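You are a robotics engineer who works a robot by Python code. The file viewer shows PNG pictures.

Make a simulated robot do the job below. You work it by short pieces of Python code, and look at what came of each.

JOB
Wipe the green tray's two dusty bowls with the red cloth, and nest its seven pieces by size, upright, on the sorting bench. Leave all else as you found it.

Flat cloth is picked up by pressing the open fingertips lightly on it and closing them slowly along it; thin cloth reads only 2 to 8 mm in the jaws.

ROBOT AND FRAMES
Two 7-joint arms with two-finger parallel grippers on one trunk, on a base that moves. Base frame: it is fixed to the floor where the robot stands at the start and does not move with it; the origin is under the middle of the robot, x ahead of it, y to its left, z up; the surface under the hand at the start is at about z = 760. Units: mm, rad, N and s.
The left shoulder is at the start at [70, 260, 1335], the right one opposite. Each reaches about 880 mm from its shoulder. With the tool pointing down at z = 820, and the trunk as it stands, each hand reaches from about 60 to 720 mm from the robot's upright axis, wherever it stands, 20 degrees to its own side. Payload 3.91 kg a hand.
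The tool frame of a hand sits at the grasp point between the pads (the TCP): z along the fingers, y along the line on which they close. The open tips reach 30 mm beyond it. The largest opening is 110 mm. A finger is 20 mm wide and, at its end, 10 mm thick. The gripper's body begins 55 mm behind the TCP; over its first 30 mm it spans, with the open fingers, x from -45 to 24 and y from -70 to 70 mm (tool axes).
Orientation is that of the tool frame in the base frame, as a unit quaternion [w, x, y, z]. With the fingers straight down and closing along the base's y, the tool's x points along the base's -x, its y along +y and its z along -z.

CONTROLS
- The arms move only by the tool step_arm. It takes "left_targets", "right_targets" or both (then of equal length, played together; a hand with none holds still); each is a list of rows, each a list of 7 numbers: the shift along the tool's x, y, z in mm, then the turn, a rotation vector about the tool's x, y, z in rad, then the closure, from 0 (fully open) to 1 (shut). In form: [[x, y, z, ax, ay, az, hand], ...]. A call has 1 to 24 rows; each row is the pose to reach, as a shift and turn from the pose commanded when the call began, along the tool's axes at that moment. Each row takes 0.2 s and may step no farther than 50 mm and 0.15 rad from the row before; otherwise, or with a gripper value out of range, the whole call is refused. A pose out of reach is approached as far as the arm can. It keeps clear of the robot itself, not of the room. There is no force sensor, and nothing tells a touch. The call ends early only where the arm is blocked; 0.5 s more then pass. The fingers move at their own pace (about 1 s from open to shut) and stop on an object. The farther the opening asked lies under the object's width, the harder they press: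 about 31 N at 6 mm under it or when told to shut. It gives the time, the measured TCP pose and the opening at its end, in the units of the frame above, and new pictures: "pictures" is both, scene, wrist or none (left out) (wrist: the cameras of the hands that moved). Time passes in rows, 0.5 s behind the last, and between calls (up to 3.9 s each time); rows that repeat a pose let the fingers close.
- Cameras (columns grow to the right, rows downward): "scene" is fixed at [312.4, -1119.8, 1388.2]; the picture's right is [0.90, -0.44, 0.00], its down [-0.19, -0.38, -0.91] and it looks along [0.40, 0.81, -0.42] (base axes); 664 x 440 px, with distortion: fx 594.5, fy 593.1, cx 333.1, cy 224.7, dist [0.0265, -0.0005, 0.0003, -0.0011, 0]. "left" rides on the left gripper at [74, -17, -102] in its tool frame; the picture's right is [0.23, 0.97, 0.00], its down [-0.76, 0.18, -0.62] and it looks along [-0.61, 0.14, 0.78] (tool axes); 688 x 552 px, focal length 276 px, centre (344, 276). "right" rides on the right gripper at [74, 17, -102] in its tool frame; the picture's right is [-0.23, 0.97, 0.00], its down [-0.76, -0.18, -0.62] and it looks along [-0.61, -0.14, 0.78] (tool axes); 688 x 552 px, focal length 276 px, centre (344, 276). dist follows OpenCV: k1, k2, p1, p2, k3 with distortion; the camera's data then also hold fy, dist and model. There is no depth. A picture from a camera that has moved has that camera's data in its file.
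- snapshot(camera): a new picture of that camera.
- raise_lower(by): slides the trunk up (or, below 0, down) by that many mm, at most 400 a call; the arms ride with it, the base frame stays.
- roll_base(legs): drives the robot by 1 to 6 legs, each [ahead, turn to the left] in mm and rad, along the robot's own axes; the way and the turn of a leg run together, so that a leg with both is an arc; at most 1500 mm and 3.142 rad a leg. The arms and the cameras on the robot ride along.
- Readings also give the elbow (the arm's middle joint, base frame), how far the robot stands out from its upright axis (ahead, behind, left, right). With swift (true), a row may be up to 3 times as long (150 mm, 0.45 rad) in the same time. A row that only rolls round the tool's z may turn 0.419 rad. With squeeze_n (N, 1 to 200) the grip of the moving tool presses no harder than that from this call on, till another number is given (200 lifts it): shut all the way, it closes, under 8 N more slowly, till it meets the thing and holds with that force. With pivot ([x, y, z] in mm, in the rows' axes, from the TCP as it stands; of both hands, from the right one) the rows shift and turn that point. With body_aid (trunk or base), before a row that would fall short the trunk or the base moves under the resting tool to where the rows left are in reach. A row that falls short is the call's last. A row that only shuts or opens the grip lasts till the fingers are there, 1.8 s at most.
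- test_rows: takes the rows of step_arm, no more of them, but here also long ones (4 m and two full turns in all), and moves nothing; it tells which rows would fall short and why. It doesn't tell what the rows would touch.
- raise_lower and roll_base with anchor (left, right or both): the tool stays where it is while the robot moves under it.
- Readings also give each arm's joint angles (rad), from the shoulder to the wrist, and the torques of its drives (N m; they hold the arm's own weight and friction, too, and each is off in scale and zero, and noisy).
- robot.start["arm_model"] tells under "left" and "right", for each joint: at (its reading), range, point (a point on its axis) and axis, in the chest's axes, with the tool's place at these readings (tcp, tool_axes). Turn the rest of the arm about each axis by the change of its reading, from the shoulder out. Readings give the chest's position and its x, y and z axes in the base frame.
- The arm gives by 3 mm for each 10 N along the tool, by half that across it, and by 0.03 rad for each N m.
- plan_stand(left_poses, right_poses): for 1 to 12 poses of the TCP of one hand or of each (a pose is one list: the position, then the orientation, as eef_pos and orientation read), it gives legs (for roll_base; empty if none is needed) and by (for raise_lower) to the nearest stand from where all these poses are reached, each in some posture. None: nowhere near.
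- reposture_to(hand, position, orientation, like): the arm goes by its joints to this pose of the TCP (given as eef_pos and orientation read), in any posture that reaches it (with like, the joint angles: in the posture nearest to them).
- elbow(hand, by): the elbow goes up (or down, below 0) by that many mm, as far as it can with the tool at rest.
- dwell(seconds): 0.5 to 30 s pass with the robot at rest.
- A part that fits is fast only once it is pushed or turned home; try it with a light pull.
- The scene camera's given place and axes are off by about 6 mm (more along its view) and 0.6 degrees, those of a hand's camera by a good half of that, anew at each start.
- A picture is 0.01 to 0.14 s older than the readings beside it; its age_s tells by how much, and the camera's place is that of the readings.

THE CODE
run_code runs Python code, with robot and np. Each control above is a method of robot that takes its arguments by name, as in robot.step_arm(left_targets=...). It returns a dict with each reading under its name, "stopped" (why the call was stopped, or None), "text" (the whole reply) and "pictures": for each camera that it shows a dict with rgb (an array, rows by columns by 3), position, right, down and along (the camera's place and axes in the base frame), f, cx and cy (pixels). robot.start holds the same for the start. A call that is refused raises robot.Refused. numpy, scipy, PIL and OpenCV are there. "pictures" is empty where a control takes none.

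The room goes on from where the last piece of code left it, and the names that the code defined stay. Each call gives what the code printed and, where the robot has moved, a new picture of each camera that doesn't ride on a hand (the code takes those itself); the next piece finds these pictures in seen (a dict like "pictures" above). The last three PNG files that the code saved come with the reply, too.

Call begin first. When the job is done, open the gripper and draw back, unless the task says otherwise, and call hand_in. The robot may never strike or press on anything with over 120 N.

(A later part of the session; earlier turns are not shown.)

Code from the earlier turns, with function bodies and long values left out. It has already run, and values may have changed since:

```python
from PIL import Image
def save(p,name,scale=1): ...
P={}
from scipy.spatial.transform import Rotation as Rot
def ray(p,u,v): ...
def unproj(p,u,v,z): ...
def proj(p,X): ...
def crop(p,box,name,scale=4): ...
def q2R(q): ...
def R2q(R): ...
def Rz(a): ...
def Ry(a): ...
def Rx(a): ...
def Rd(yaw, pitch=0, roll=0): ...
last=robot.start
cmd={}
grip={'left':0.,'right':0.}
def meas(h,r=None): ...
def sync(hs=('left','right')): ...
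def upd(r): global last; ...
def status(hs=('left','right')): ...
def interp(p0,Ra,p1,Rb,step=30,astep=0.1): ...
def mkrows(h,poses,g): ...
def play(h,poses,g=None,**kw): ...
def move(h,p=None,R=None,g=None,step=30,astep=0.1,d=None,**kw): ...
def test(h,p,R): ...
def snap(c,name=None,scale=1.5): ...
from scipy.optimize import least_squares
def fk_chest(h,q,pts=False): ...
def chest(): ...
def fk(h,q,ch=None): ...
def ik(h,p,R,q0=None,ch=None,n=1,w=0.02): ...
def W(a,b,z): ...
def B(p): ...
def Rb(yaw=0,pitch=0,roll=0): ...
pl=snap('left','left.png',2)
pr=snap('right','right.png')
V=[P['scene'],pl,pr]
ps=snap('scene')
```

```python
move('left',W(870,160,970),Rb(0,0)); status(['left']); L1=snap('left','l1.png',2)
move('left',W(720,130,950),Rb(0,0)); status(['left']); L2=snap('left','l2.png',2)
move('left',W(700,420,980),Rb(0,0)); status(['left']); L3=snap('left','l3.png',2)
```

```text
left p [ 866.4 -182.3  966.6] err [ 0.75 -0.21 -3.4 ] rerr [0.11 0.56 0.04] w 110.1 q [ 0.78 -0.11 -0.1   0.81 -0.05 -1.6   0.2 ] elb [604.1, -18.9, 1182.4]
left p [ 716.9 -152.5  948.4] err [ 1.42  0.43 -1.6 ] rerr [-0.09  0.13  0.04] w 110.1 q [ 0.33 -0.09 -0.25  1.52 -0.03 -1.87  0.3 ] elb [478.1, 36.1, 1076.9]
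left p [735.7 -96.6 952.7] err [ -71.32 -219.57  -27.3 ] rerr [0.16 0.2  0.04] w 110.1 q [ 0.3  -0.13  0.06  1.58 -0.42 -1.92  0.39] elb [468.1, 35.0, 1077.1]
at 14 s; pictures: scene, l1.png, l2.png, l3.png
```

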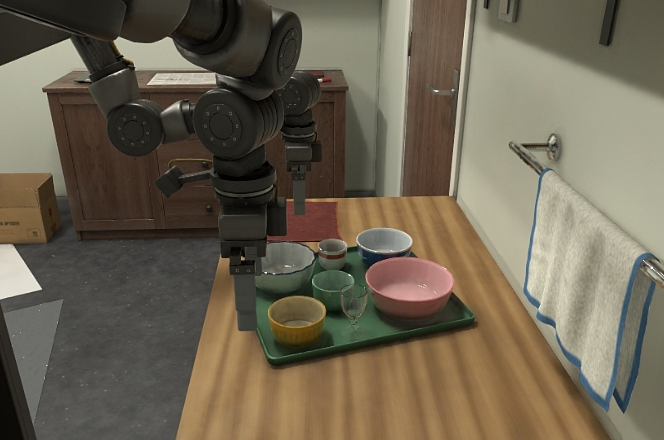

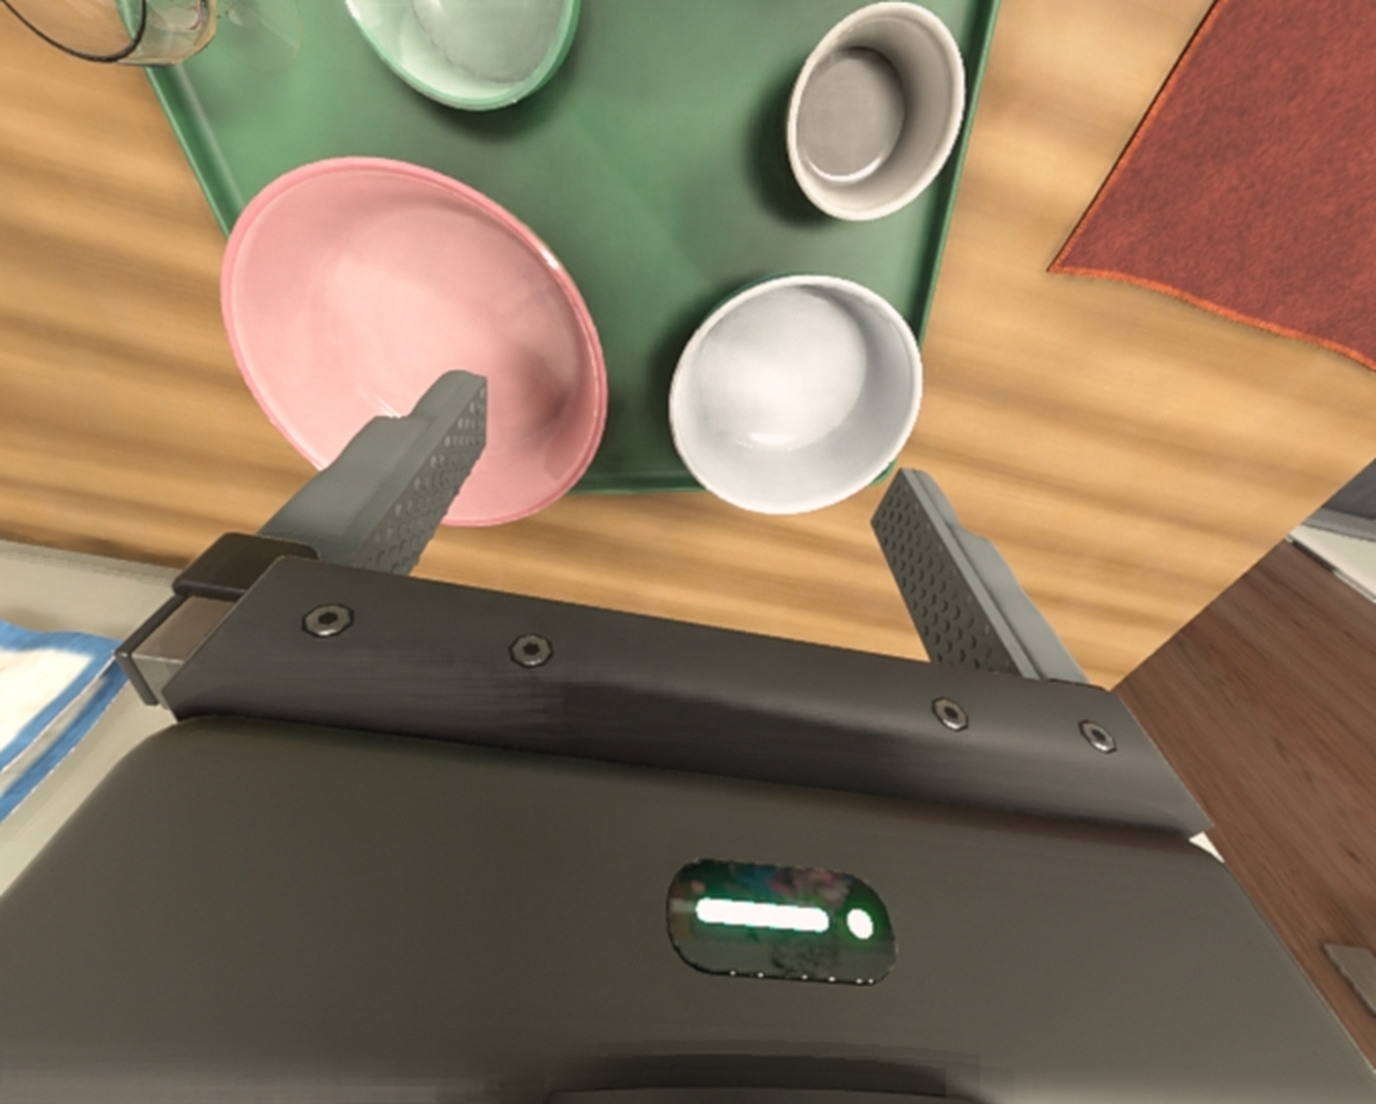

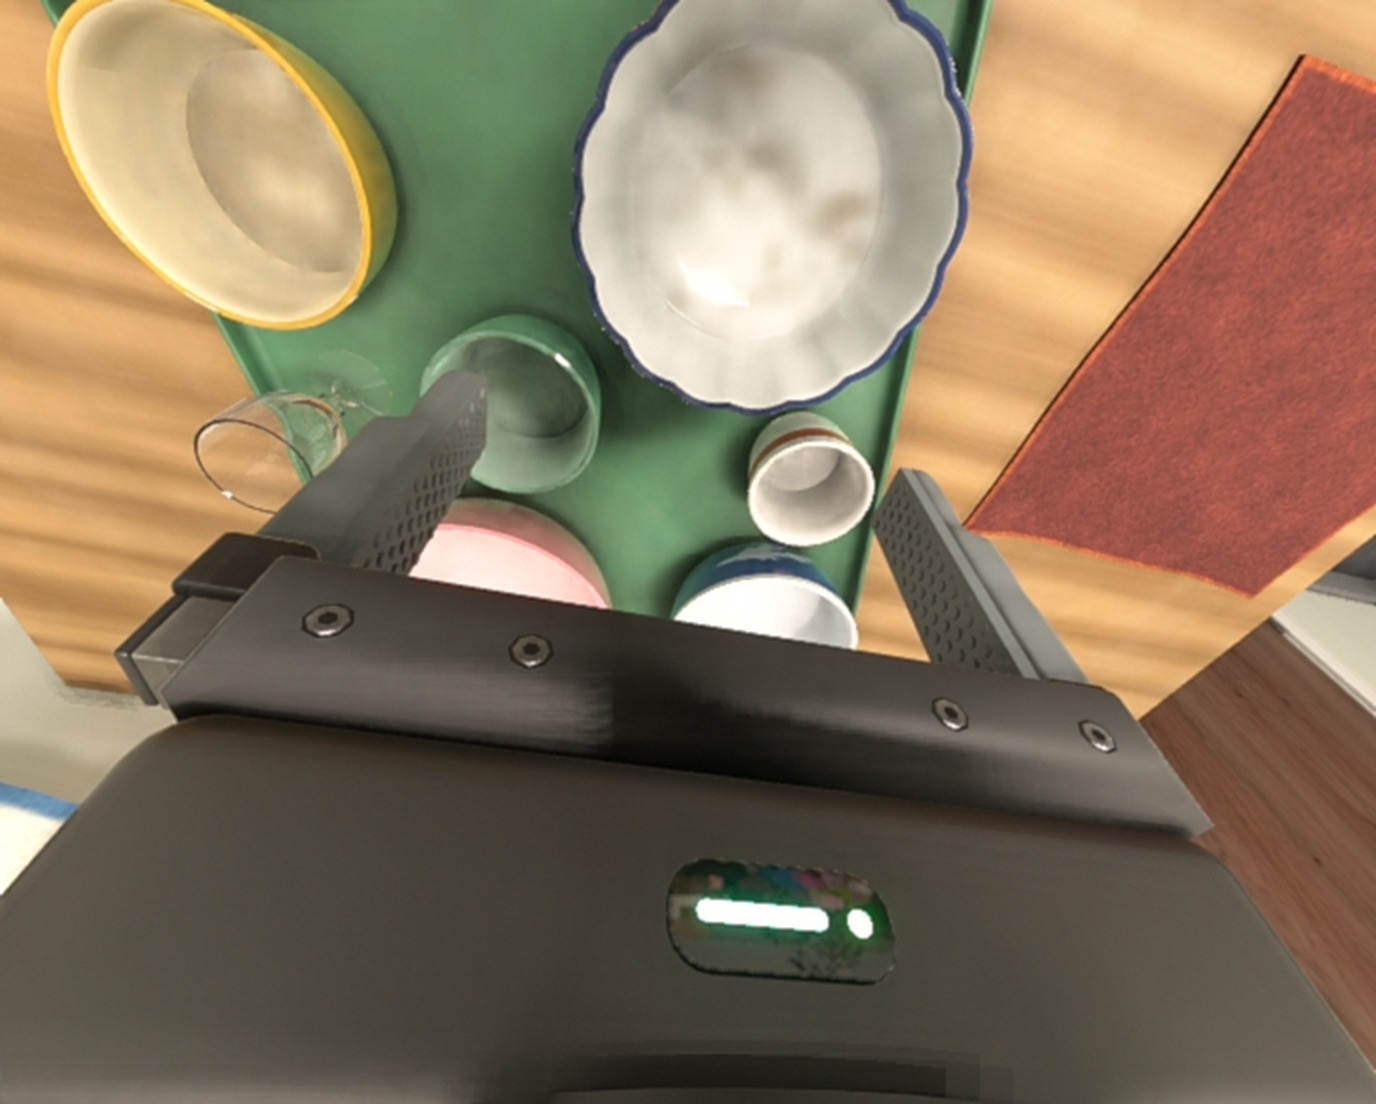

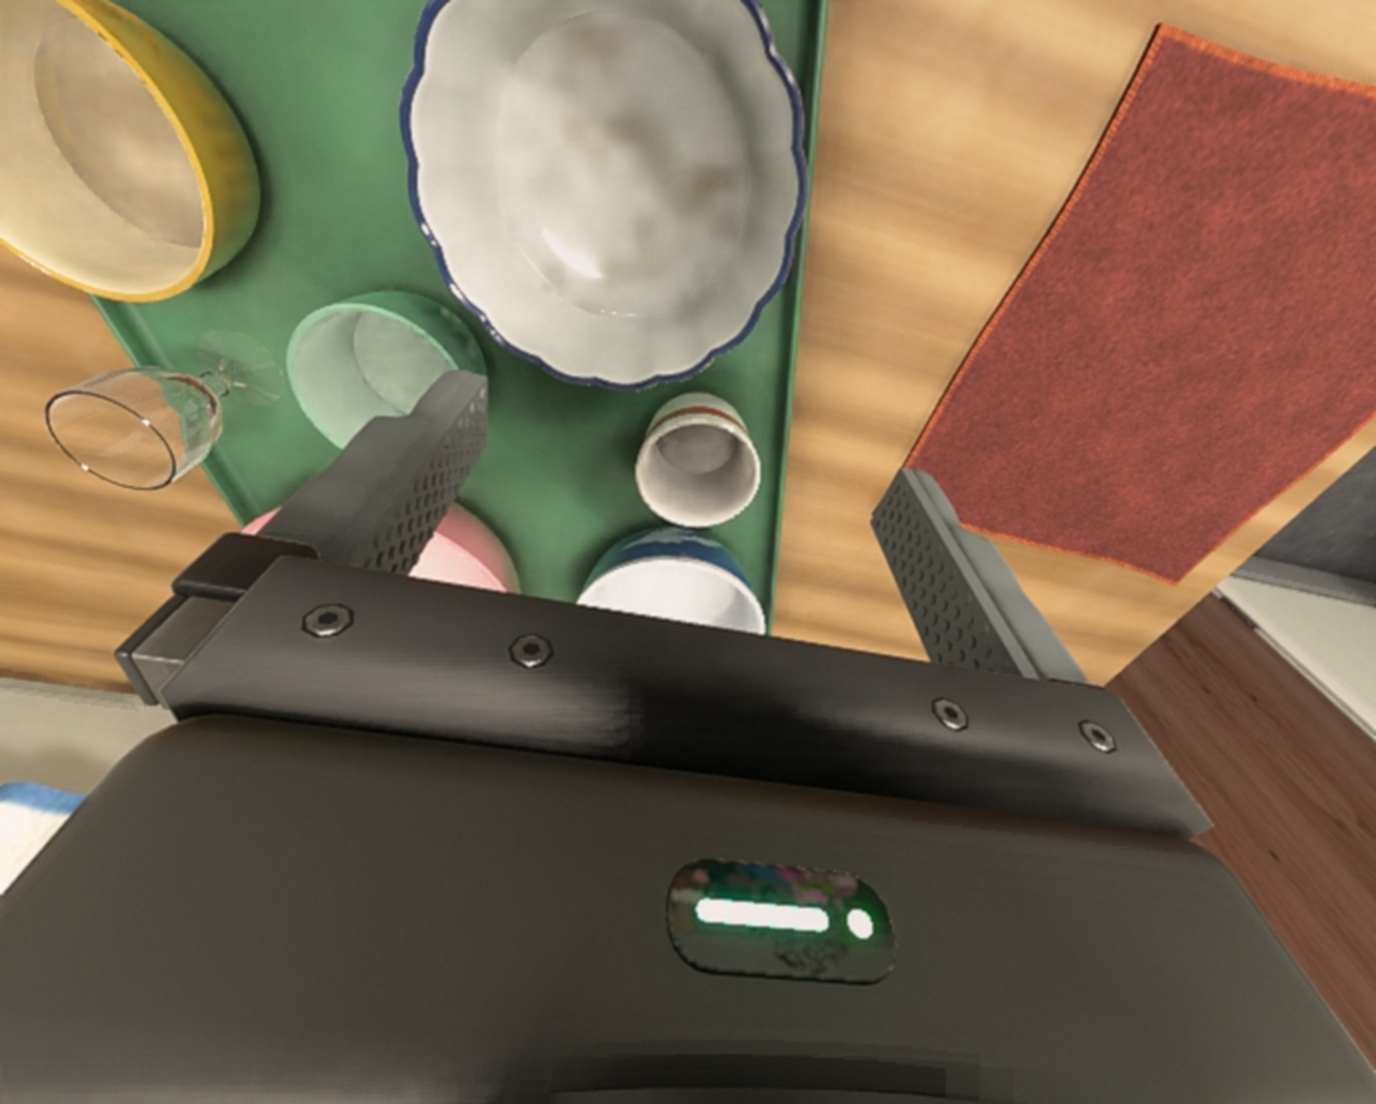

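```python
move('right',W(750,-70,970),Rb(0,0)); status(['right']); Q1=snap('right','r1.png',2)
move('right',W(860,-30,975),Rb(0,0)); status(['right']); Q2=snap('right','r2.png',2)
move('right',W(750,-230,980),Rb(0,0)); status(['right']); Q3=snap('right','r3.png',2)
```

```text
right p [ 674.4 -350.   969.9] err [ 7.05 -0.64 -0.1 ] rerr [-0.18  0.27 -0.07] w 110.0 q [ 1.35  0.04 -1.9   1.14 -1.18 -0.06  2.69] elb [501.6, -476.3, 1328.4]
right p [ 764.  -352.7  974.3] err [-20.3    1.39  -0.7 ] rerr [ 0.16  0.2  -0.07] w 110.0 q [ 1.31 -0.36 -2.57  0.32 -0.91  0.71  2.62] elb [521.1, -339.4, 1308.7]
right p [ 589.8 -496.   978.5] err [-16.83   1.39  -1.5 ] rerr [ 0.13  0.09 -0.07] w 110.0 q [ 1.45  0.45 -2.05  1.51 -1.03 -0.08  2.63] elb [422.4, -610.5, 1364.7]
at 20 s; pictures: scene, r1.png, r2.png, r3.png
```

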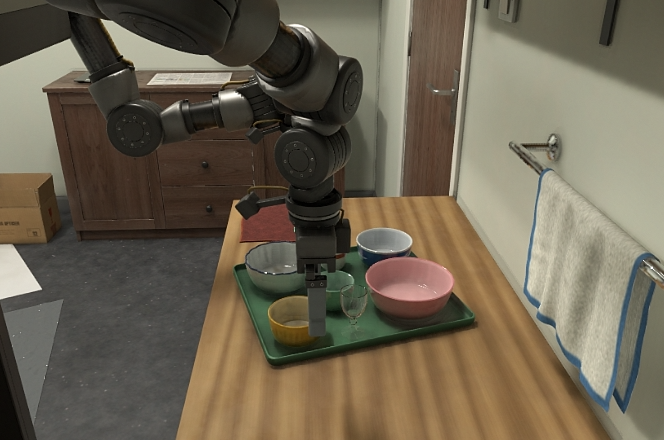

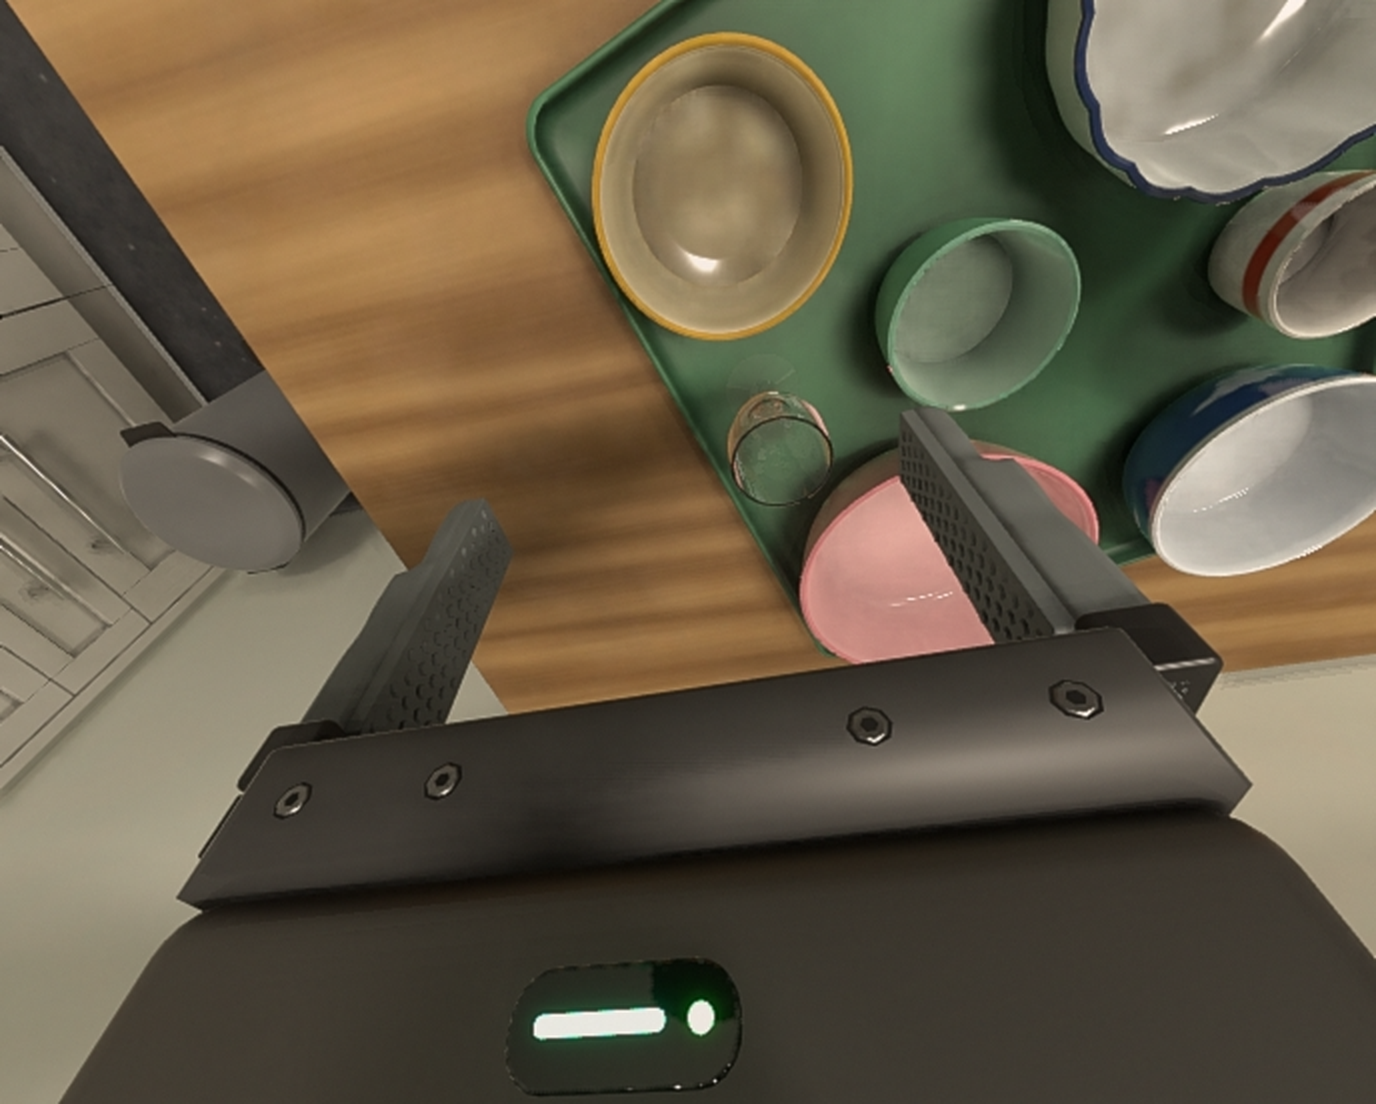

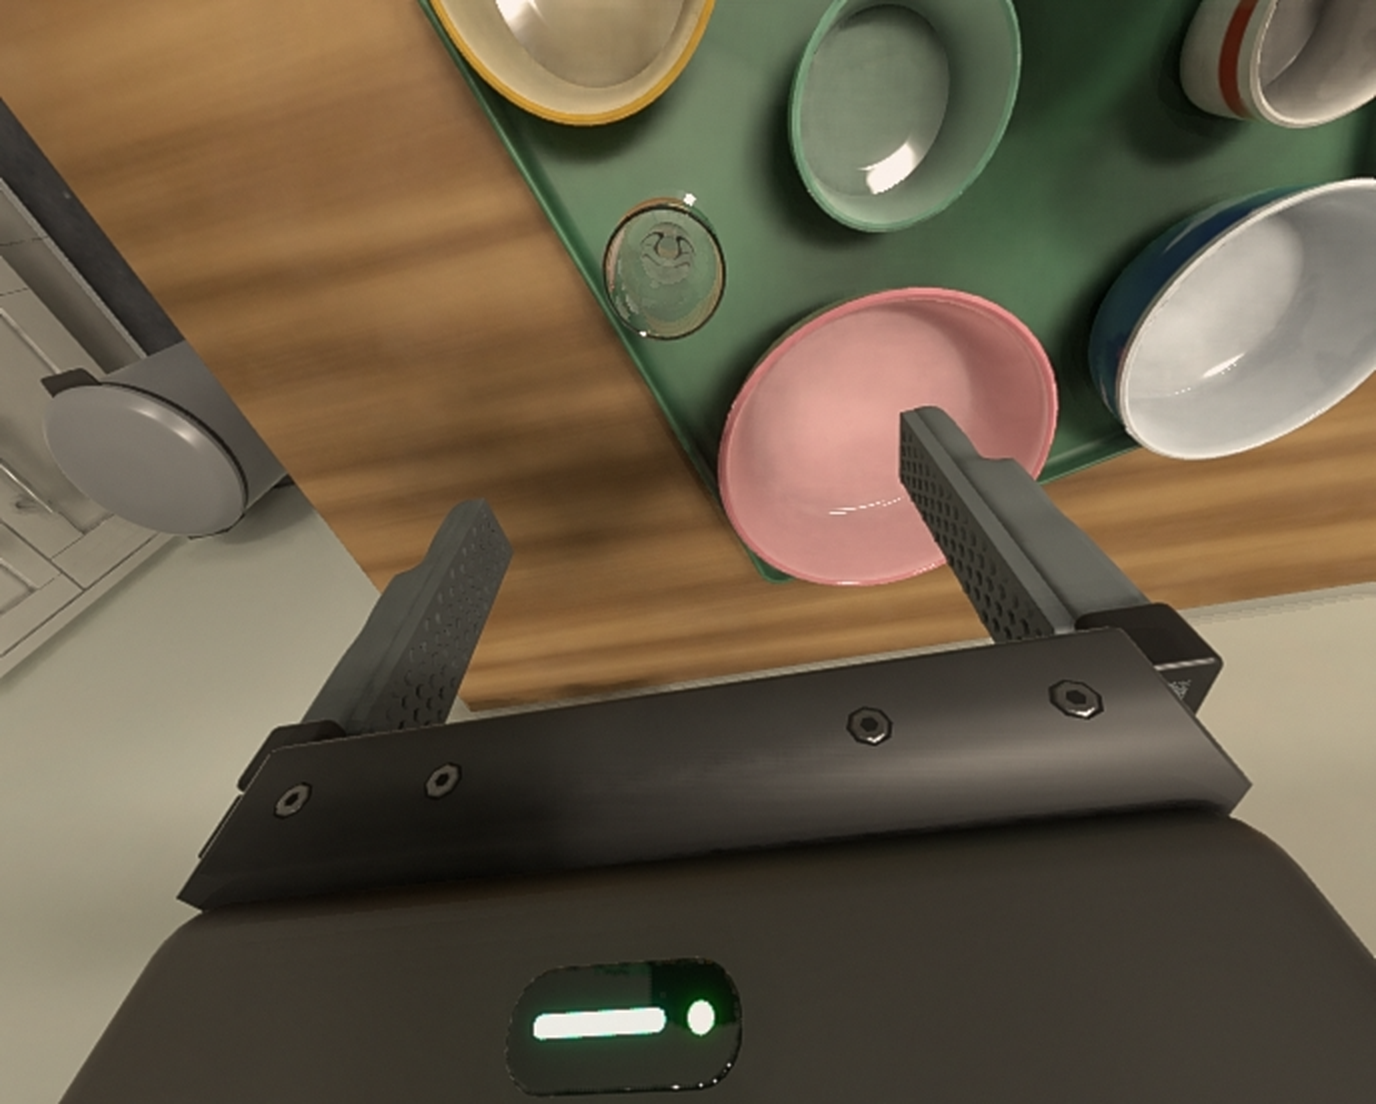

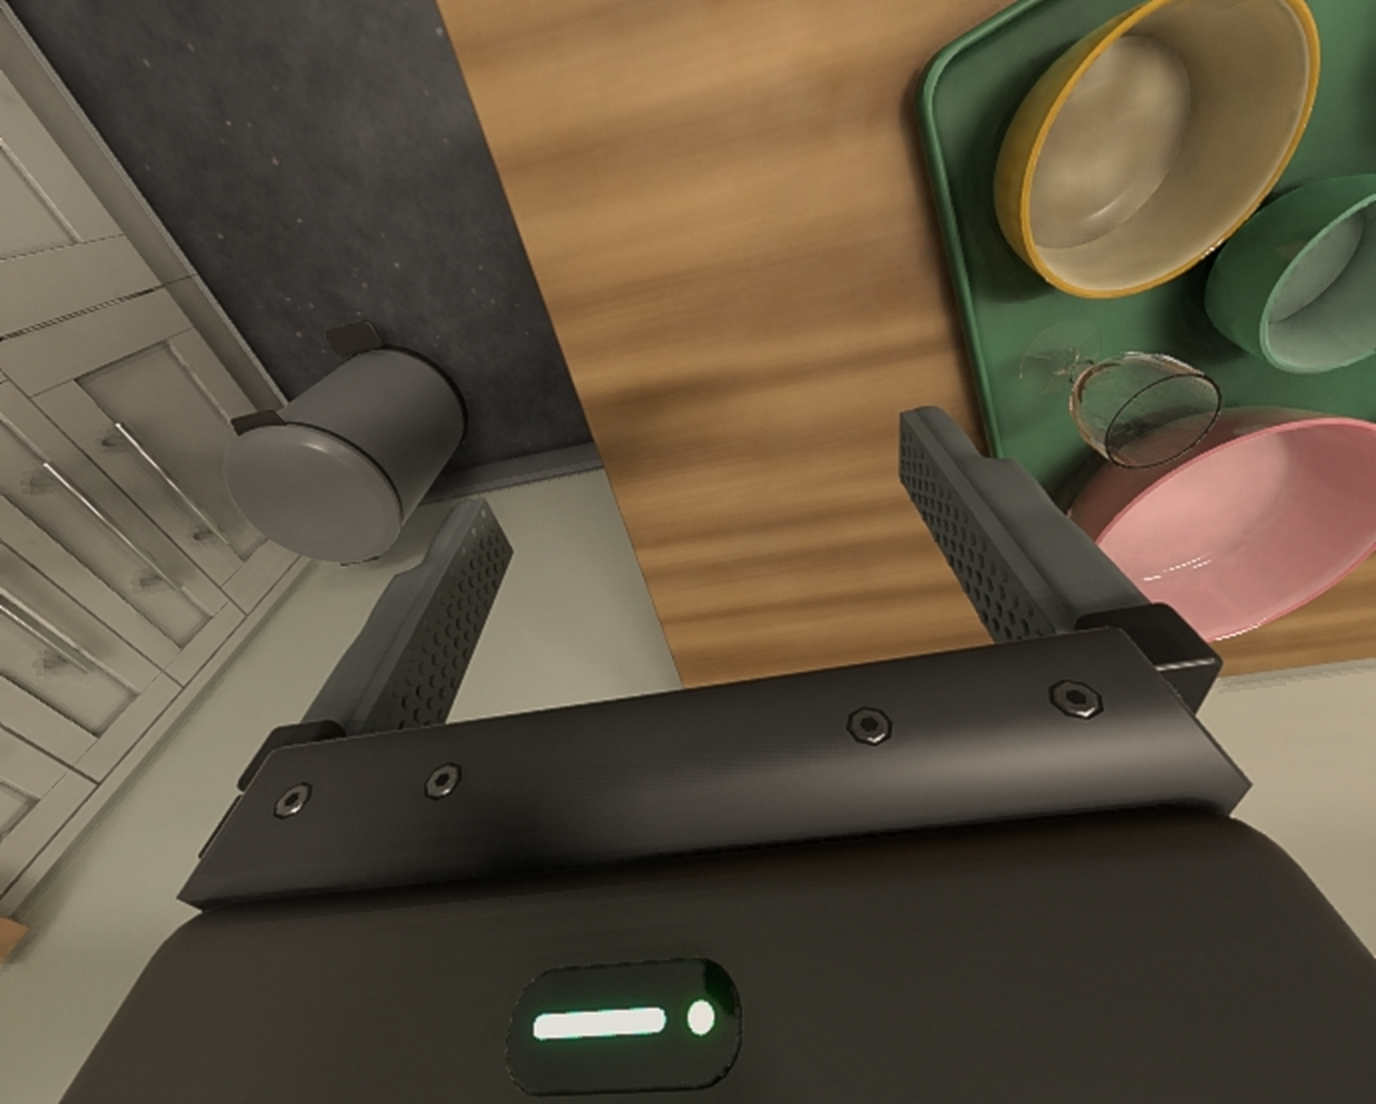

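```python
print(last['text'])
sync()
print(B(cmd['left'][0]),B(cmd['right'][0]))
print(test('left',W(700,420,980),Rb(0,0)))
print(test('left',W(700,420,950),Rb(0,0)))
print(test('left',W(700,420,900),Rb(0,0)))
print(test('left',W(700,420,950),Rb(0,10)))
r=robot.test_rows(left_targets=mkrows('left',[(W(700,420,950),Rb(0,0))],0)); print({k:v for k,v in r.items() if k!='pictures'})
```

```text
time: 20.5
left_eef_pos: [735.6, -96.1, 953.5]
left_orientation: [-0.002, 0.193, 0.981, 0.0]
left_gripper_width: 110.1
left_joint angles: [0.304, -0.131, 0.056, 1.588, -0.424, -1.922, 0.394]
left_joint torques: [11.16, -2.92, -0.78, 10.4, 0.05, 0.08, 0.08]
left_elbow: [469.3, 35.3, 1075.1]
right_eef_pos: [589.8, -496.0, 978.5]
right_orientation: [-0.001, 0.194, 0.981, 0.001]
right_gripper_width: 110.0
right_joint angles: [1.445, 0.45, -2.049, 1.511, -1.028, -0.08, 2.63]
right_joint torques: [24.17, 0.8, 6.8, -0.36, -0.05, 0.19, 0.11]
right_elbow: [422.4, -610.5, 1364.7]
right joints allow a turn about the tool's z of: [0.524, -5.76]
trunk travel left (down, up): [-936.0, 4.0]
robot x, y, heading: [190.9, -83.1, -0.392]
stands out: [590.0, 284.0, 324.0, 481.0]
chest position: [192.9, -80.5, 1424.5]
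chest axes: [[0.9227, -0.3856, -0.0003], [0.3856, 0.9227, -0.0004], [0.0004, 0.0002, 1.0]]
[717.05 190.22 953.5 ] [ 733.9 -235.1  978.5]
left hand would fall short: row 1 (row 1: the arm would meet the robot's body; short by 232.0 mm and 0.0 rad; another posture of the arm reaches the last pose; with body_aid the robot looks for a place from which the rows are in reach)
left hand would fall short: row 1 (row 1: the arm would meet the robot's body; short by 230.0 mm and 0.0 rad; another posture of the arm reaches the last pose; with body_aid the robot looks for a place from which the rows are in reach)
left hand would fall short: row 1 (row 1: the arm would meet the robot's body; short by 211.0 mm and 0.0 rad; another posture of the arm reaches the last pose; with body_aid the robot looks for a place from which the rows are in reach)
left hand would fall short: row 1 (row 1: the arm would meet the robot's body; short by 230.0 mm and 0.175 rad; another posture of the arm reaches the last pose; with body_aid the robot looks for a place from which the rows are in reach)
{'stopped': None, 'text': "left hand would fall short: row 1 (row 1: the arm would meet the robot's body; short by 230.0 mm and 0.0 rad; another posture of the arm reaches the last pose; with body_aid the robot looks for a place from which the rows are in reach)", 'left hand would fall short': "row 1 (row 1: the arm would meet the robot's body; short by 230.0 mm and 0.0 rad; another posture of the arm reaches the last pose; with body_aid the robot looks for a place from which the rows are in reach)"}
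at 20 s; pictures: scene
```

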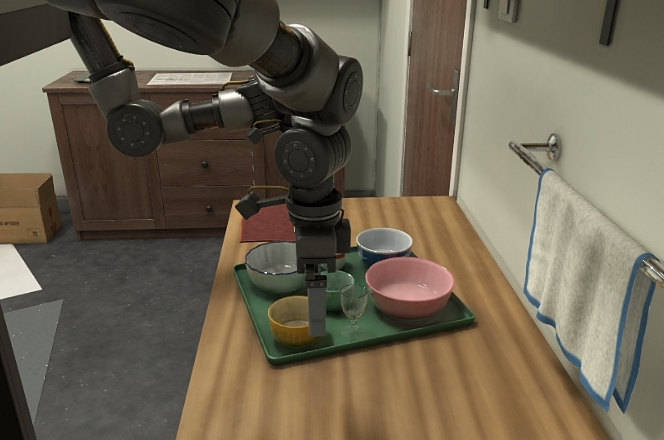

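```python
def play(h,poses,g=None,**kw):
    if g is None: g=grip[h]
    gs=list(g) if hasattr(g,'__len__') else [g]*len(poses)
    for i in range(0,len(poses),24):
        ch=poses[i:i+24]
        r=upd(robot.step_arm(**{h+'_targets':mkrows(h,ch,gs[i:i+24])},**kw))
        grip[h]=gs[i:i+24][-1]
        extra=[k for k in r if k not in robot.start and 'allow a turn' not in k]
        short=any('short' in k or 'short' in str(r[k]) for k in extra)
        for k in extra: print('  note:',k,r[k])
        if r.get('stopped') or short:
            sync([h]); raise RuntimeError('move ended early at '+str(B(cmd[h][0])))
        cmd[h]=(np.array(ch[-1][0],float),ch[-1][1])
    return True
def status(hs=('left','right')):
    for h in hs:
        p,R=meas(h); e=B(p-cmd[h][0])
        print(h,'B',B(p),'err',e,'rerr',B(np.degrees(Rot.from_matrix(R@cmd[h][1].T).as_rotvec())),'w',last[h+'_gripper_width'],'q',np.array(last[h+'_joint angles']),'elb',B(last[h+'_elbow']).round())
pl0=V[1]; pr0=V[2]
obs=[ # view, cam, scale, name, pts (outer rim edge)
(pl0,'left',2,'yellow',[(470,47),(382,160),(420,253),(530,310),(608,200),(570,105)]),
(pl0,'left',2,'green',[(613,380),(690,448),(756,380),(690,311)]),
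(pl0,'left',2,'cup',[(866,450),(976,437),(920,395)]),
(pl0,'left',2,'pink',[(503,550),(742,565),(620,475)]),
(pl0,'left',2,'white',[(766,240),(890,379),(1091,150),(960,16),(1050,275),(830,88)]),
(pl0,'left',2,'blue',[(778,590),(850,646)]),
(L1,'left',2,'pink',[(350,156),(221,295),(470,526),(607,395),(540,240),(270,425)]),
(L1,'left',2,'blue',[(670,400),(810,276),(921,380),(780,513)]),
(L1,'left',2,'cup',[(787,130),(860,220),(965,85),(890,2)]),
(L1,'left',2,'green',[(490,108)]),
(L2,'left',2,'yellow',[(47,80),(280,328),(373,225),(120,238)]),
(L2,'left',2,'white',[(571,200),(760,414),(972,150),(925,315),(620,345)]),
(L2,'left',2,'cup',[(749,490),(874,490),(812,545),(810,440)]),
(L2,'left',2,'green',[(530,492),(490,333)]),
(L2,'left',2,'blue',[(760,574),(857,635)]),
(L2,'left',2,'glass',[(194,447),(232,419),(228,496)]),
(L3,'left',2,'white',[(400,120),(620,390),(808,170)]),
(L3,'left',2,'cup',[(636,470),(760,472),(697,526),(697,424)]),
(L3,'left',2,'glass',[(46,415),(85,391),(176,460),(140,489)]),
(L3,'left',2,'green',[(287,355),(345,303)]),
(L3,'left',2,'yellow',[(140,301),(214,220)]),
(Q1,'right',2,'yellow',[(725,32),(592,200),(720,340),(853,180)]),
(Q1,'right',2,'green',[(1015,219),(1081,285),(960,410),(888,345)]),
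(Q1,'right',2,'glass',[(731,463),(782,505),(832,458),(782,416)]),
(Q1,'right',2,'pink',[(800,590),(1099,530)]),
(Q1,'right',2,'blue',[(1150,530),(1215,576),(1340,372)]),
(Q1,'right',2,'cup',[(1315,337),(1270,300)]),
(Q1,'right',2,'white',[(1075,70),(1210,203)]),
(Q2,'right',2,'pink',[(719,470),(850,585),(1058,405),(920,288)]),
(Q2,'right',2,'glass',[(604,272),(665,339),(725,272),(665,205)]),
(Q2,'right',2,'green',[(790,130),(875,232),(1022,50)]),
(Q2,'right',2,'yellow',[(580,126)]),
(Q2,'right',2,'blue',[(1118,400),(1200,459),(1355,178)]),
(Q2,'right',2,'cup',[(1310,127),(1250,65)]),
(Q3,'right',2,'yellow',[(1020,200),(1105,297),(1320,60)]),
(Q3,'right',2,'glass',[(1106,440),(1145,467),(1221,403),(1187,374)]),
(Q3,'right',2,'green',[(1260,335),(1310,373)]),
(Q3,'right',2,'pink',[(1320,418)]),
]
sc=[('yellow',[(239,610),(531,605),(385,527),(385,689)]),('green',[(459,455),(671,452),(565,400)]),('pink',[(727,435),(1171,452),(940,333),(960,556)]),
('blue',[(681,250),(963,255),(820,189),(825,318)]),('cup',[(489,280),(636,280),(562,243),(562,319)]),('glass',[(601,505),(736,502),(668,471),(668,539)]),('white',[(481,335),(300,256),(300,422)])]
for n,pts in sc: obs.append((P['scene'],'scene',1,n,[(220+(u+.5)/5-.5,190+(v+.5)/5-.5) for u,v in pts]))
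names=['pink','white','blue','yellow','green','cup','glass']
init=dict(pink=(919,26,830,90),white=(681,122,830,75),blue=(897,202,820,62),yellow=(707,-58,820,52),green=(776,34,820,40),cup=(784,182,820,32),glass=(805,-62,860,25))
CAL={c:np.zeros(6) for c in ['left','right','scene']}
def adj(p,c):
    M=np.stack([p['right'],p['down'],p['along']],1); U,_,Vt=np.linalg.svd(M); M=U@Vt
    M2=M@Rot.from_rotvec(np.radians(c[3:])).as_matrix()
    return {**p,'position':np.array(p['position'])+M@c[:3],'right':M2[:,0],'down':M2[:,1],'along':M2[:,2]}
def resid(x):
    cal={c:x[28+6*i:34+6*i] for i,c in enumerate(CAL)}; out=[]
    for p,c,s,n,pts in obs:
        a,b,z,r=x[4*names.index(n):4*names.index(n)+4]; pp=adj(p,cal[c])
        for u,v in pts:
            X=B(unproj(pp,(u+.5)/s-.5,(v+.5)/s-.5,z)); out.append((np.hypot(X[0]-a,X[1]-b)-r)/(1 if c!='scene' else 1.5))
    for c in CAL: out+=list(cal[c]/(np.array([2,2,2,.2,.2,.2])*(1 if c!='scene' else 2)))
    return np.array(out)
x0=np.r_[np.concatenate([init[n] for n in names]),np.zeros(18)]
s=least_squares(resid,x0,loss='soft_l1')
C={n:s.x[4*i:4*i+4] for i,n in enumerate(names)}
for n in names: print(n,C[n])
for i,c in enumerate(CAL): CAL[c]=s.x[28+6*i:34+6*i]; print(c,CAL[c])
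print(np.std(s.fun)); print(s.fun.round(1))
```

```text
pink [921.25  46.57 824.05  83.47]
white [677.6  151.31 820.08  72.45]
blue [900.   219.99 817.47  61.72]
yellow [708.74 -44.11 816.55  50.38]
green [778.28  59.05 815.31  40.14]
cup [786.96 211.53 812.5   32.29]
glass [807.62 -36.81 848.62  22.65]
left [-0.85  6.23 -0.81  0.16  0.2  -0.  ]
right [ 0.39 -5.14  0.07  0.1  -0.05 -0.04]
scene [-0.52  1.53 -0.93  0.21  0.1  -0.09]
0.9421678105682152
[-0.2  1.2  0.1  0.7 -0.6 -1.8  0.5  0.5 -0.1 -1.   2.6 -1.   3.6  0.5  0.2 -1.   1.   0.8  0.1 -0.5 -0.7 -0.4  0.2  1.3  0.6 -0.1 -1.2  0.2  0.9
  1.1 -0.3 -0.2 -1.2 -2.6  0.4 -1.8  0.3  1.  -1.6 -0.1 -0.2  1.7 -0.7 -0.6 -0.2  1.   1.  -1.7 -1.3  1.4  1.  -0.8 -0.3 -1.3  0.9  0.4 -0.6 -0.5
  0.3  1.5 -0.7 -0.3 -0.7 -0.3 -0.6 -3.7  0.   0.2  0.7 -0.1 -0.7  0.4 -0.5 -0.   0.2  0.3 -0.   0.2  0.4  0.3 -0.2 -0.1  0.8  0.3 -0.7  0.   0.1
 -0.  -0.3  0.7  1.4  0.2 -0.6  0.6  0.4 -0.9 -0.3  0.1 -1.2 -0.1 -0.  -0.3  0.1  0.6  0.4  0.7  0.2 -0.5  0.3 -1.6  0.8 -0.1 -0.2 -0.7  0.   0.
 -0.8 -0.1 -0.   0.5 -0.4  0.3 -0.   0.2  0.6  0.1  0.3 -0.1 -0.  -0.6  0.3  0.2  0.5 -0.3 -1.1  0.4  0.9 -0.5 -0.6  0.2  4.4  0.5  0.7  0.4 -0.4
 -0.2 -0.4 -0.6 -0.4  3.1 -0.4  0.8  1.  -0.   0.2 -2.6  0.   0.5 -0.3 -0.2 -0.1  0.4 -0.2  0.5  0.3 -0.2]
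at 20 s; pictures: none, as the robot has not moved
```

```python
from PIL import ImageDraw
def overlay(p,curves,name,box=None,scale=2,cols=None):
    im=Image.fromarray(np.asarray(p['rgb']).astype(np.uint8))
    if box is None: box=(0,0,im.width,im.height)
    im=im.crop(box); im=im.resize((int(im.width*scale),int(im.height*scale)),Image.BICUBIC); d=ImageDraw.Draw(im)
    for i,c in enumerate(curves):
        uv=(proj(p,c)-np.array(box[:2])+.5)*scale-.5
        col=(cols[i] if cols else (0,255,255))
        if len(uv)==1: d.ellipse([uv[0,0]-2,uv[0,1]-2,uv[0,0]+2,uv[0,1]+2],fill=col)
        else: d.line([tuple(x) for x in uv],fill=col,width=1)
    if name: im.save(name)
    return im
def fingers(h,w=110):
    p,R=meas(h); out=[]
    for sg in (1,-1):
        y=sg*w/2
        out.append([p+R@np.array(v) for v in [(10,y,-30),(10,y,30),(-10,y,30),(-10,y,-30)]])
        out.append([p+R@np.array(v) for v in [(10,y,30),(10,y+sg*10,30),(10,y+sg*10,0)]])
    return out
for h in ['left','right']:
    p=snap(h)
    a=overlay(p,fingers(h),None,(130,160,560,380),3)
    b=overlay(adj(p,CAL[h]),fingers(h),None,(130,160,560,380),3)
    im=Image.new('RGB',(a.width,a.height*2)); im.paste(a,(0,0)); im.paste(b,(0,a.height)); im.save(h+'.png')
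    tp,tR=meas(h); print(h,tR.T@(p['position']-tp),tR.T@p['right'],tR.T@p['down'],tR.T@p['along'])
```

```text
left [  75.05  -17.56 -103.49] [ 0.23  0.97 -0.  ] [-0.76  0.18 -0.62] [-0.61  0.14  0.78]
right [  74.74   16.43 -100.6 ] [-0.23  0.97 -0.  ] [-0.76 -0.18 -0.62] [-0.61 -0.14  0.78]
at 20 s; pictures: left.png, right.png
```

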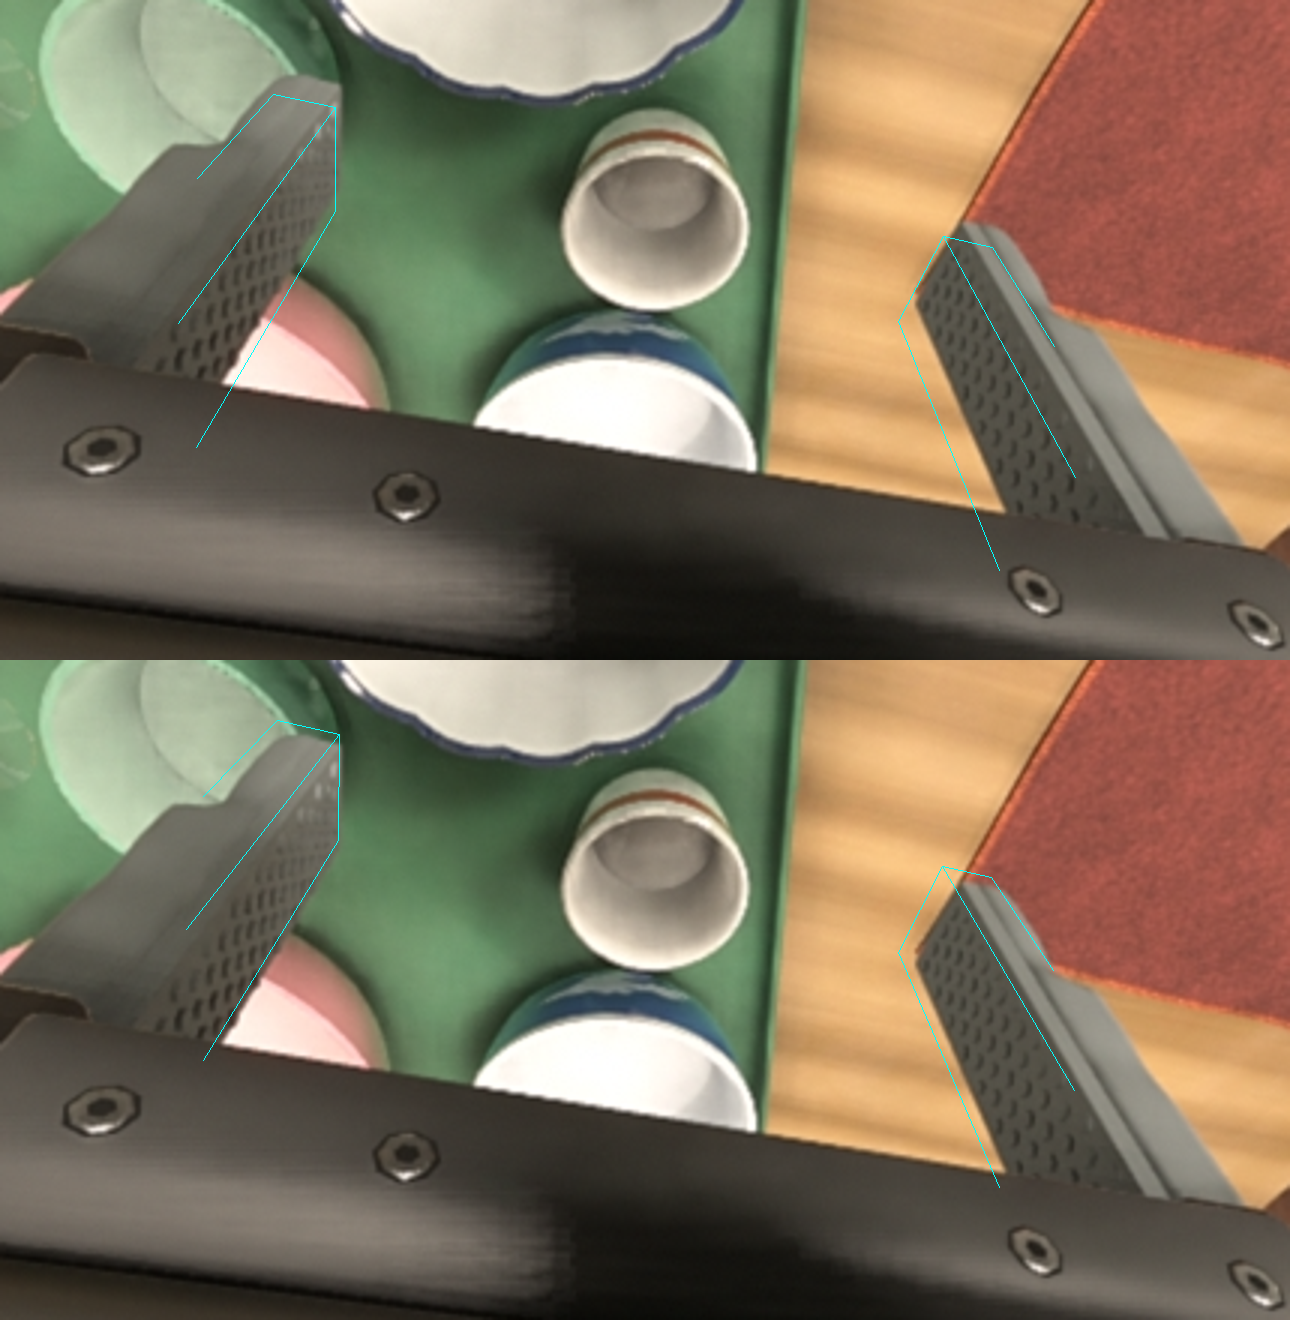

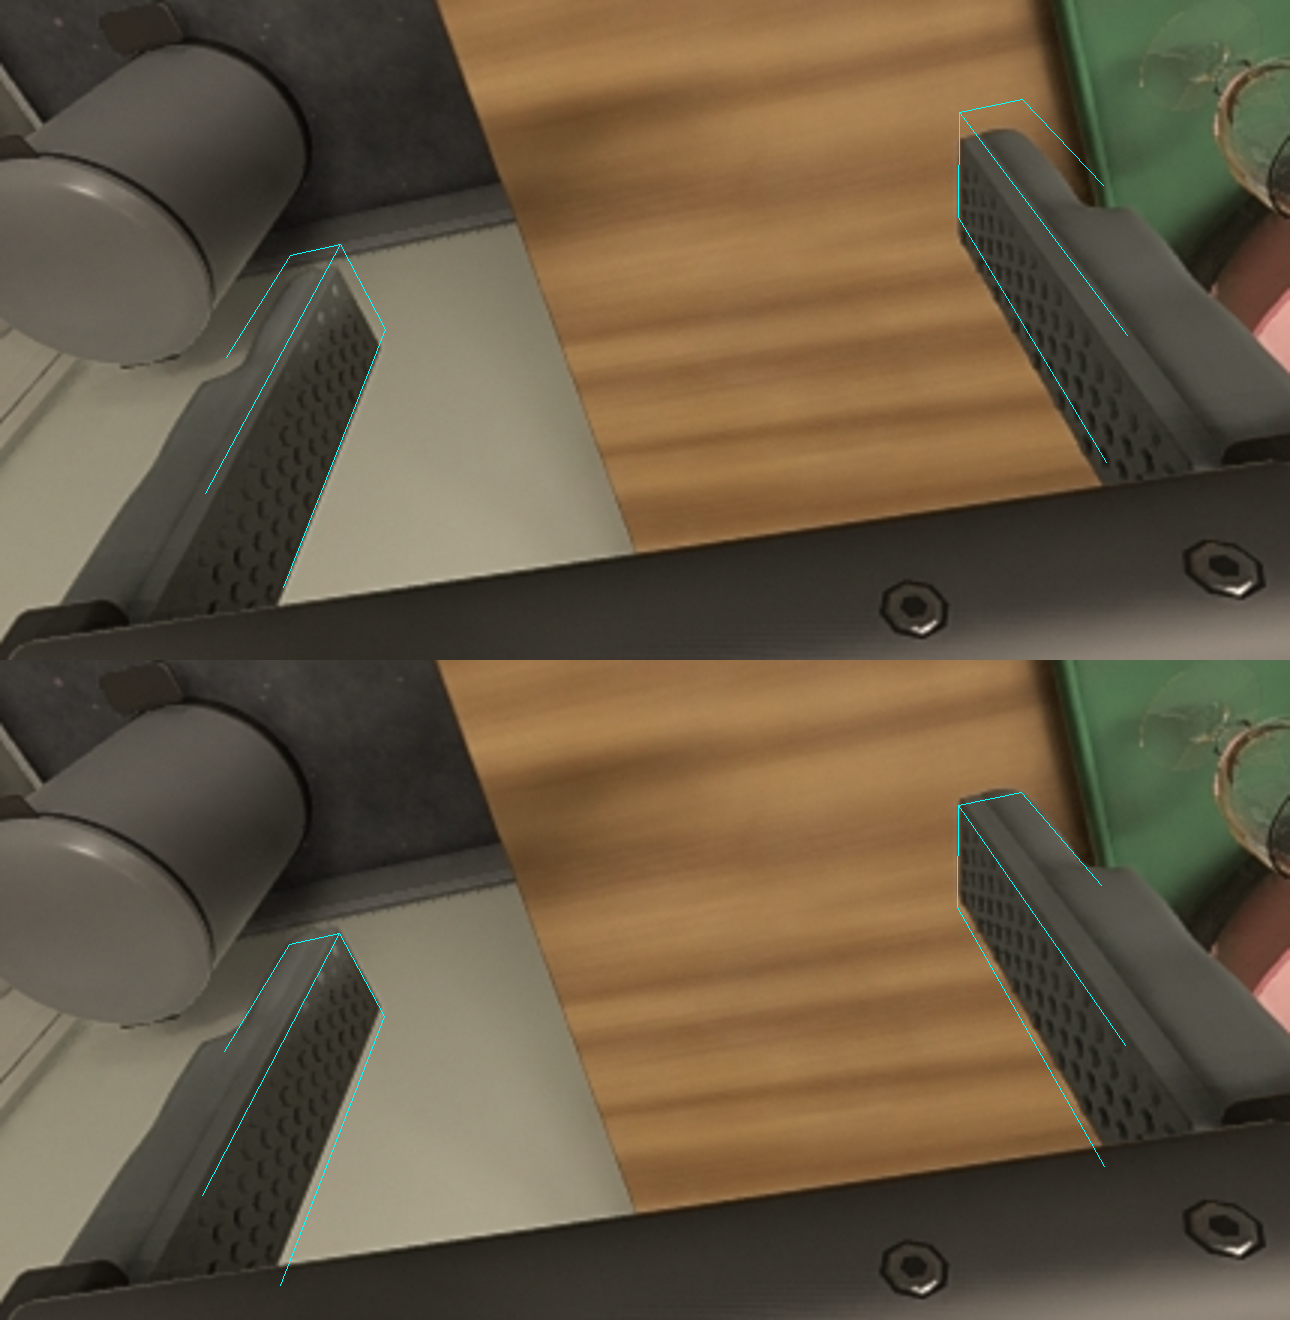

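```python
def snap(c,name=None,scale=1.5):
    r=upd(robot.snapshot(camera=c)); p=r['pictures'][c]
    if c!='scene' and c+'_eef_pos' in r: p['tcp']=meas(c,r)
    p['cam']=c
    if name: save(p,name,scale)
    return p
FP={h:snap(h) for h in ['left','right']}
for h in FP:
    tp,tR=FP[h].get('tcp',meas(h)); print(h,'tcp' in FP[h],tR.T@(FP[h]['position']-tp))
ftips={'left':[((9.5,-55,30),(340,86)),((-9.5,-55,30),(337,183)),((9.5,55,30),(958,225)),((-9.5,55,30),(914,297))],
'right':[((9.5,-55,30),(335,268)),((-9.5,-55,30),(381,345)),((9.5,55,30),(960,140)),((-9.5,55,30),(959,237))]}
def toolcam(h):
    p=FP[h]; tp,tR=p.get('tcp',meas(h))
    return {**p,'position':np.array([74,-17 if h=='left' else 17,-102.]),'right':tR.T@p['right'],'down':tR.T@p['down'],'along':tR.T@p['along']}
TC={h:toolcam(h) for h in FP}
def resid2(x):
    out=list(resid(x))
    for i,h in enumerate(['left','right']):
        pp=adj(TC[h],x[28+6*i:34+6*i])
        for X,(u,v) in ftips[h]:
            out+=list((proj(pp,X)[0]-np.array([130+(u+.5)/3-.5,160+(v+.5)/3-.5]))*1.0)
    return np.array(out)
s=least_squares(resid2,s.x,loss='soft_l1')
C={n:s.x[4*i:4*i+4].copy() for i,n in enumerate(names)}
for n in names: print(n,C[n])
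for i,c in enumerate(CAL): CAL[c]=s.x[28+6*i:34+6*i].copy(); print(c,CAL[c])
print(np.std(s.fun), s.fun[-16:])
for p in [pl0,L1,L2,L3]: p['cam']='left'
for p in [pr0,Q1,Q2,Q3]: p['cam']='right'
P['scene']['cam']='scene'; ps['cam']='scene'
def A(p): return adj(p,CAL[p['cam']])
def UP(p,u,v,z,s=2): return B(unproj(A(p),(u+.5)/s-.5,(v+.5)/s-.5,z))
def tri(lst):
    M=np.zeros((3,3)); b=np.zeros(3); rs=[]
    for p,u,v,s in lst:
        pp=A(p); d=ray(pp,(u+.5)/s-.5,(v+.5)/s-.5); o=pp['position']; N=np.eye(3)-np.outer(d,d); M+=N; b+=N@o; rs.append((N,o))
    X=np.linalg.solve(M,b); return B(X),[round(float(np.linalg.norm(N@(X-o))),1) for N,o in rs]
print('cloth far-right',tri([(pl0,1031,488,2),(L1,1048,270,2),(L2,966,527,2)]))
print('cloth near-right',tri([(pl0,1343,84,2),(L2,1303,55,2),(L3,1161,24,2)]))
print('cloth far-left',tri([(pl0,1284,548,2),(L2,1255,597,2),(L3,1176,584,2),(ps,337,202,1)]))
def fitcirc(lst,x0):
    def f(x): return np.array([np.hypot(*(UP(p,u,v,x[2],s)[:2]-x[:2]))-x[3] for p,s,pts in lst for u,v in pts])
    r=least_squares(f,x0,loss='soft_l1'); return r.x,r.fun.round(1)
print('yellow floor',fitcirc([(Q1,2,[(718,86),(634,190),(803,180),(715,281)]),(pl0,2,[(444,165),(500,85),(545,266)]),(L2,2,[(187,110),(230,50),(335,271)]),(Q3,2,[(1140,36),(1190,95),(1060,248)])],[708,-44,770,35]))
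print('white floor',fitcirc([(L2,2,[(760,44),(881,180),(750,337),(640,200)]),(pl0,2,[(925,82),(997,170)]),(L3,2,[(590,12),(748,180),(630,316),(497,150)])],[678,151,770,45]))
print('cup floor',fitcirc([(L1,2,[(855,47),(904,105),(840,182)]),(L3,2,[(697,474)]),(L2,2,[(803,492)])],[787,211,770,22]))
```

```text
left False [  75.05  -17.56 -103.49]
right False [  74.74   16.43 -100.6 ]
pink [921.69  45.27 821.91  83.42]
white [677.99 149.57 817.93  72.3 ]
blue [900.25 218.57 815.17  61.7 ]
yellow [709.35 -45.39 814.37  50.36]
green [778.78  57.7  813.09  40.12]
cup [787.31 209.92 810.27  32.24]
glass [808.28 -38.   846.38  22.67]
left [-2.65  3.94  0.98 -0.    0.26 -0.07]
right [ 0.27 -4.98  2.03  0.19 -0.21 -0.19]
scene [ 0.02  2.86 -1.1   0.14  0.1  -0.12]
0.9580457013142346 [-0.13 -1.63  0.56  0.17 -0.53 -2.86 -0.63  0.74  0.8  -0.06 -0.02  0.98  0.03 -0.1   0.2   0.45]
cloth far-right (array([818.5 , 338.49, 757.36]), [3.4, 1.8, 4.0])
cloth near-right (array([577.55, 344.88, 761.03]), [1.5, 0.8, 0.8])
cloth far-left (array([826.39, 584.06, 753.79]), [2.5, 2.7, 0.3, 2.4])
yellow floor (array([708.94, -45.4 , 768.79,  38.48]), array([-0.6, -0.3,  0.2, -2.1,  1.7,  0.9,  1.4, -0.4,  0.2, -0.2, -0.5,  0.1, -0.1]))
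white floor (array([676.87, 150.22, 769.44,  53.75]), array([ 0.6,  0.3,  0.1, -3.2, -1.1, -1.8,  1.4,  0.1,  0.3,  0.4]))
cup floor (array([785.41, 207.51, 776.28,  22.21]), array([ 0.1, -0.1,  0.1, -1. ,  0.8]))
at 20 s; pictures: none, as the robot has not moved
```

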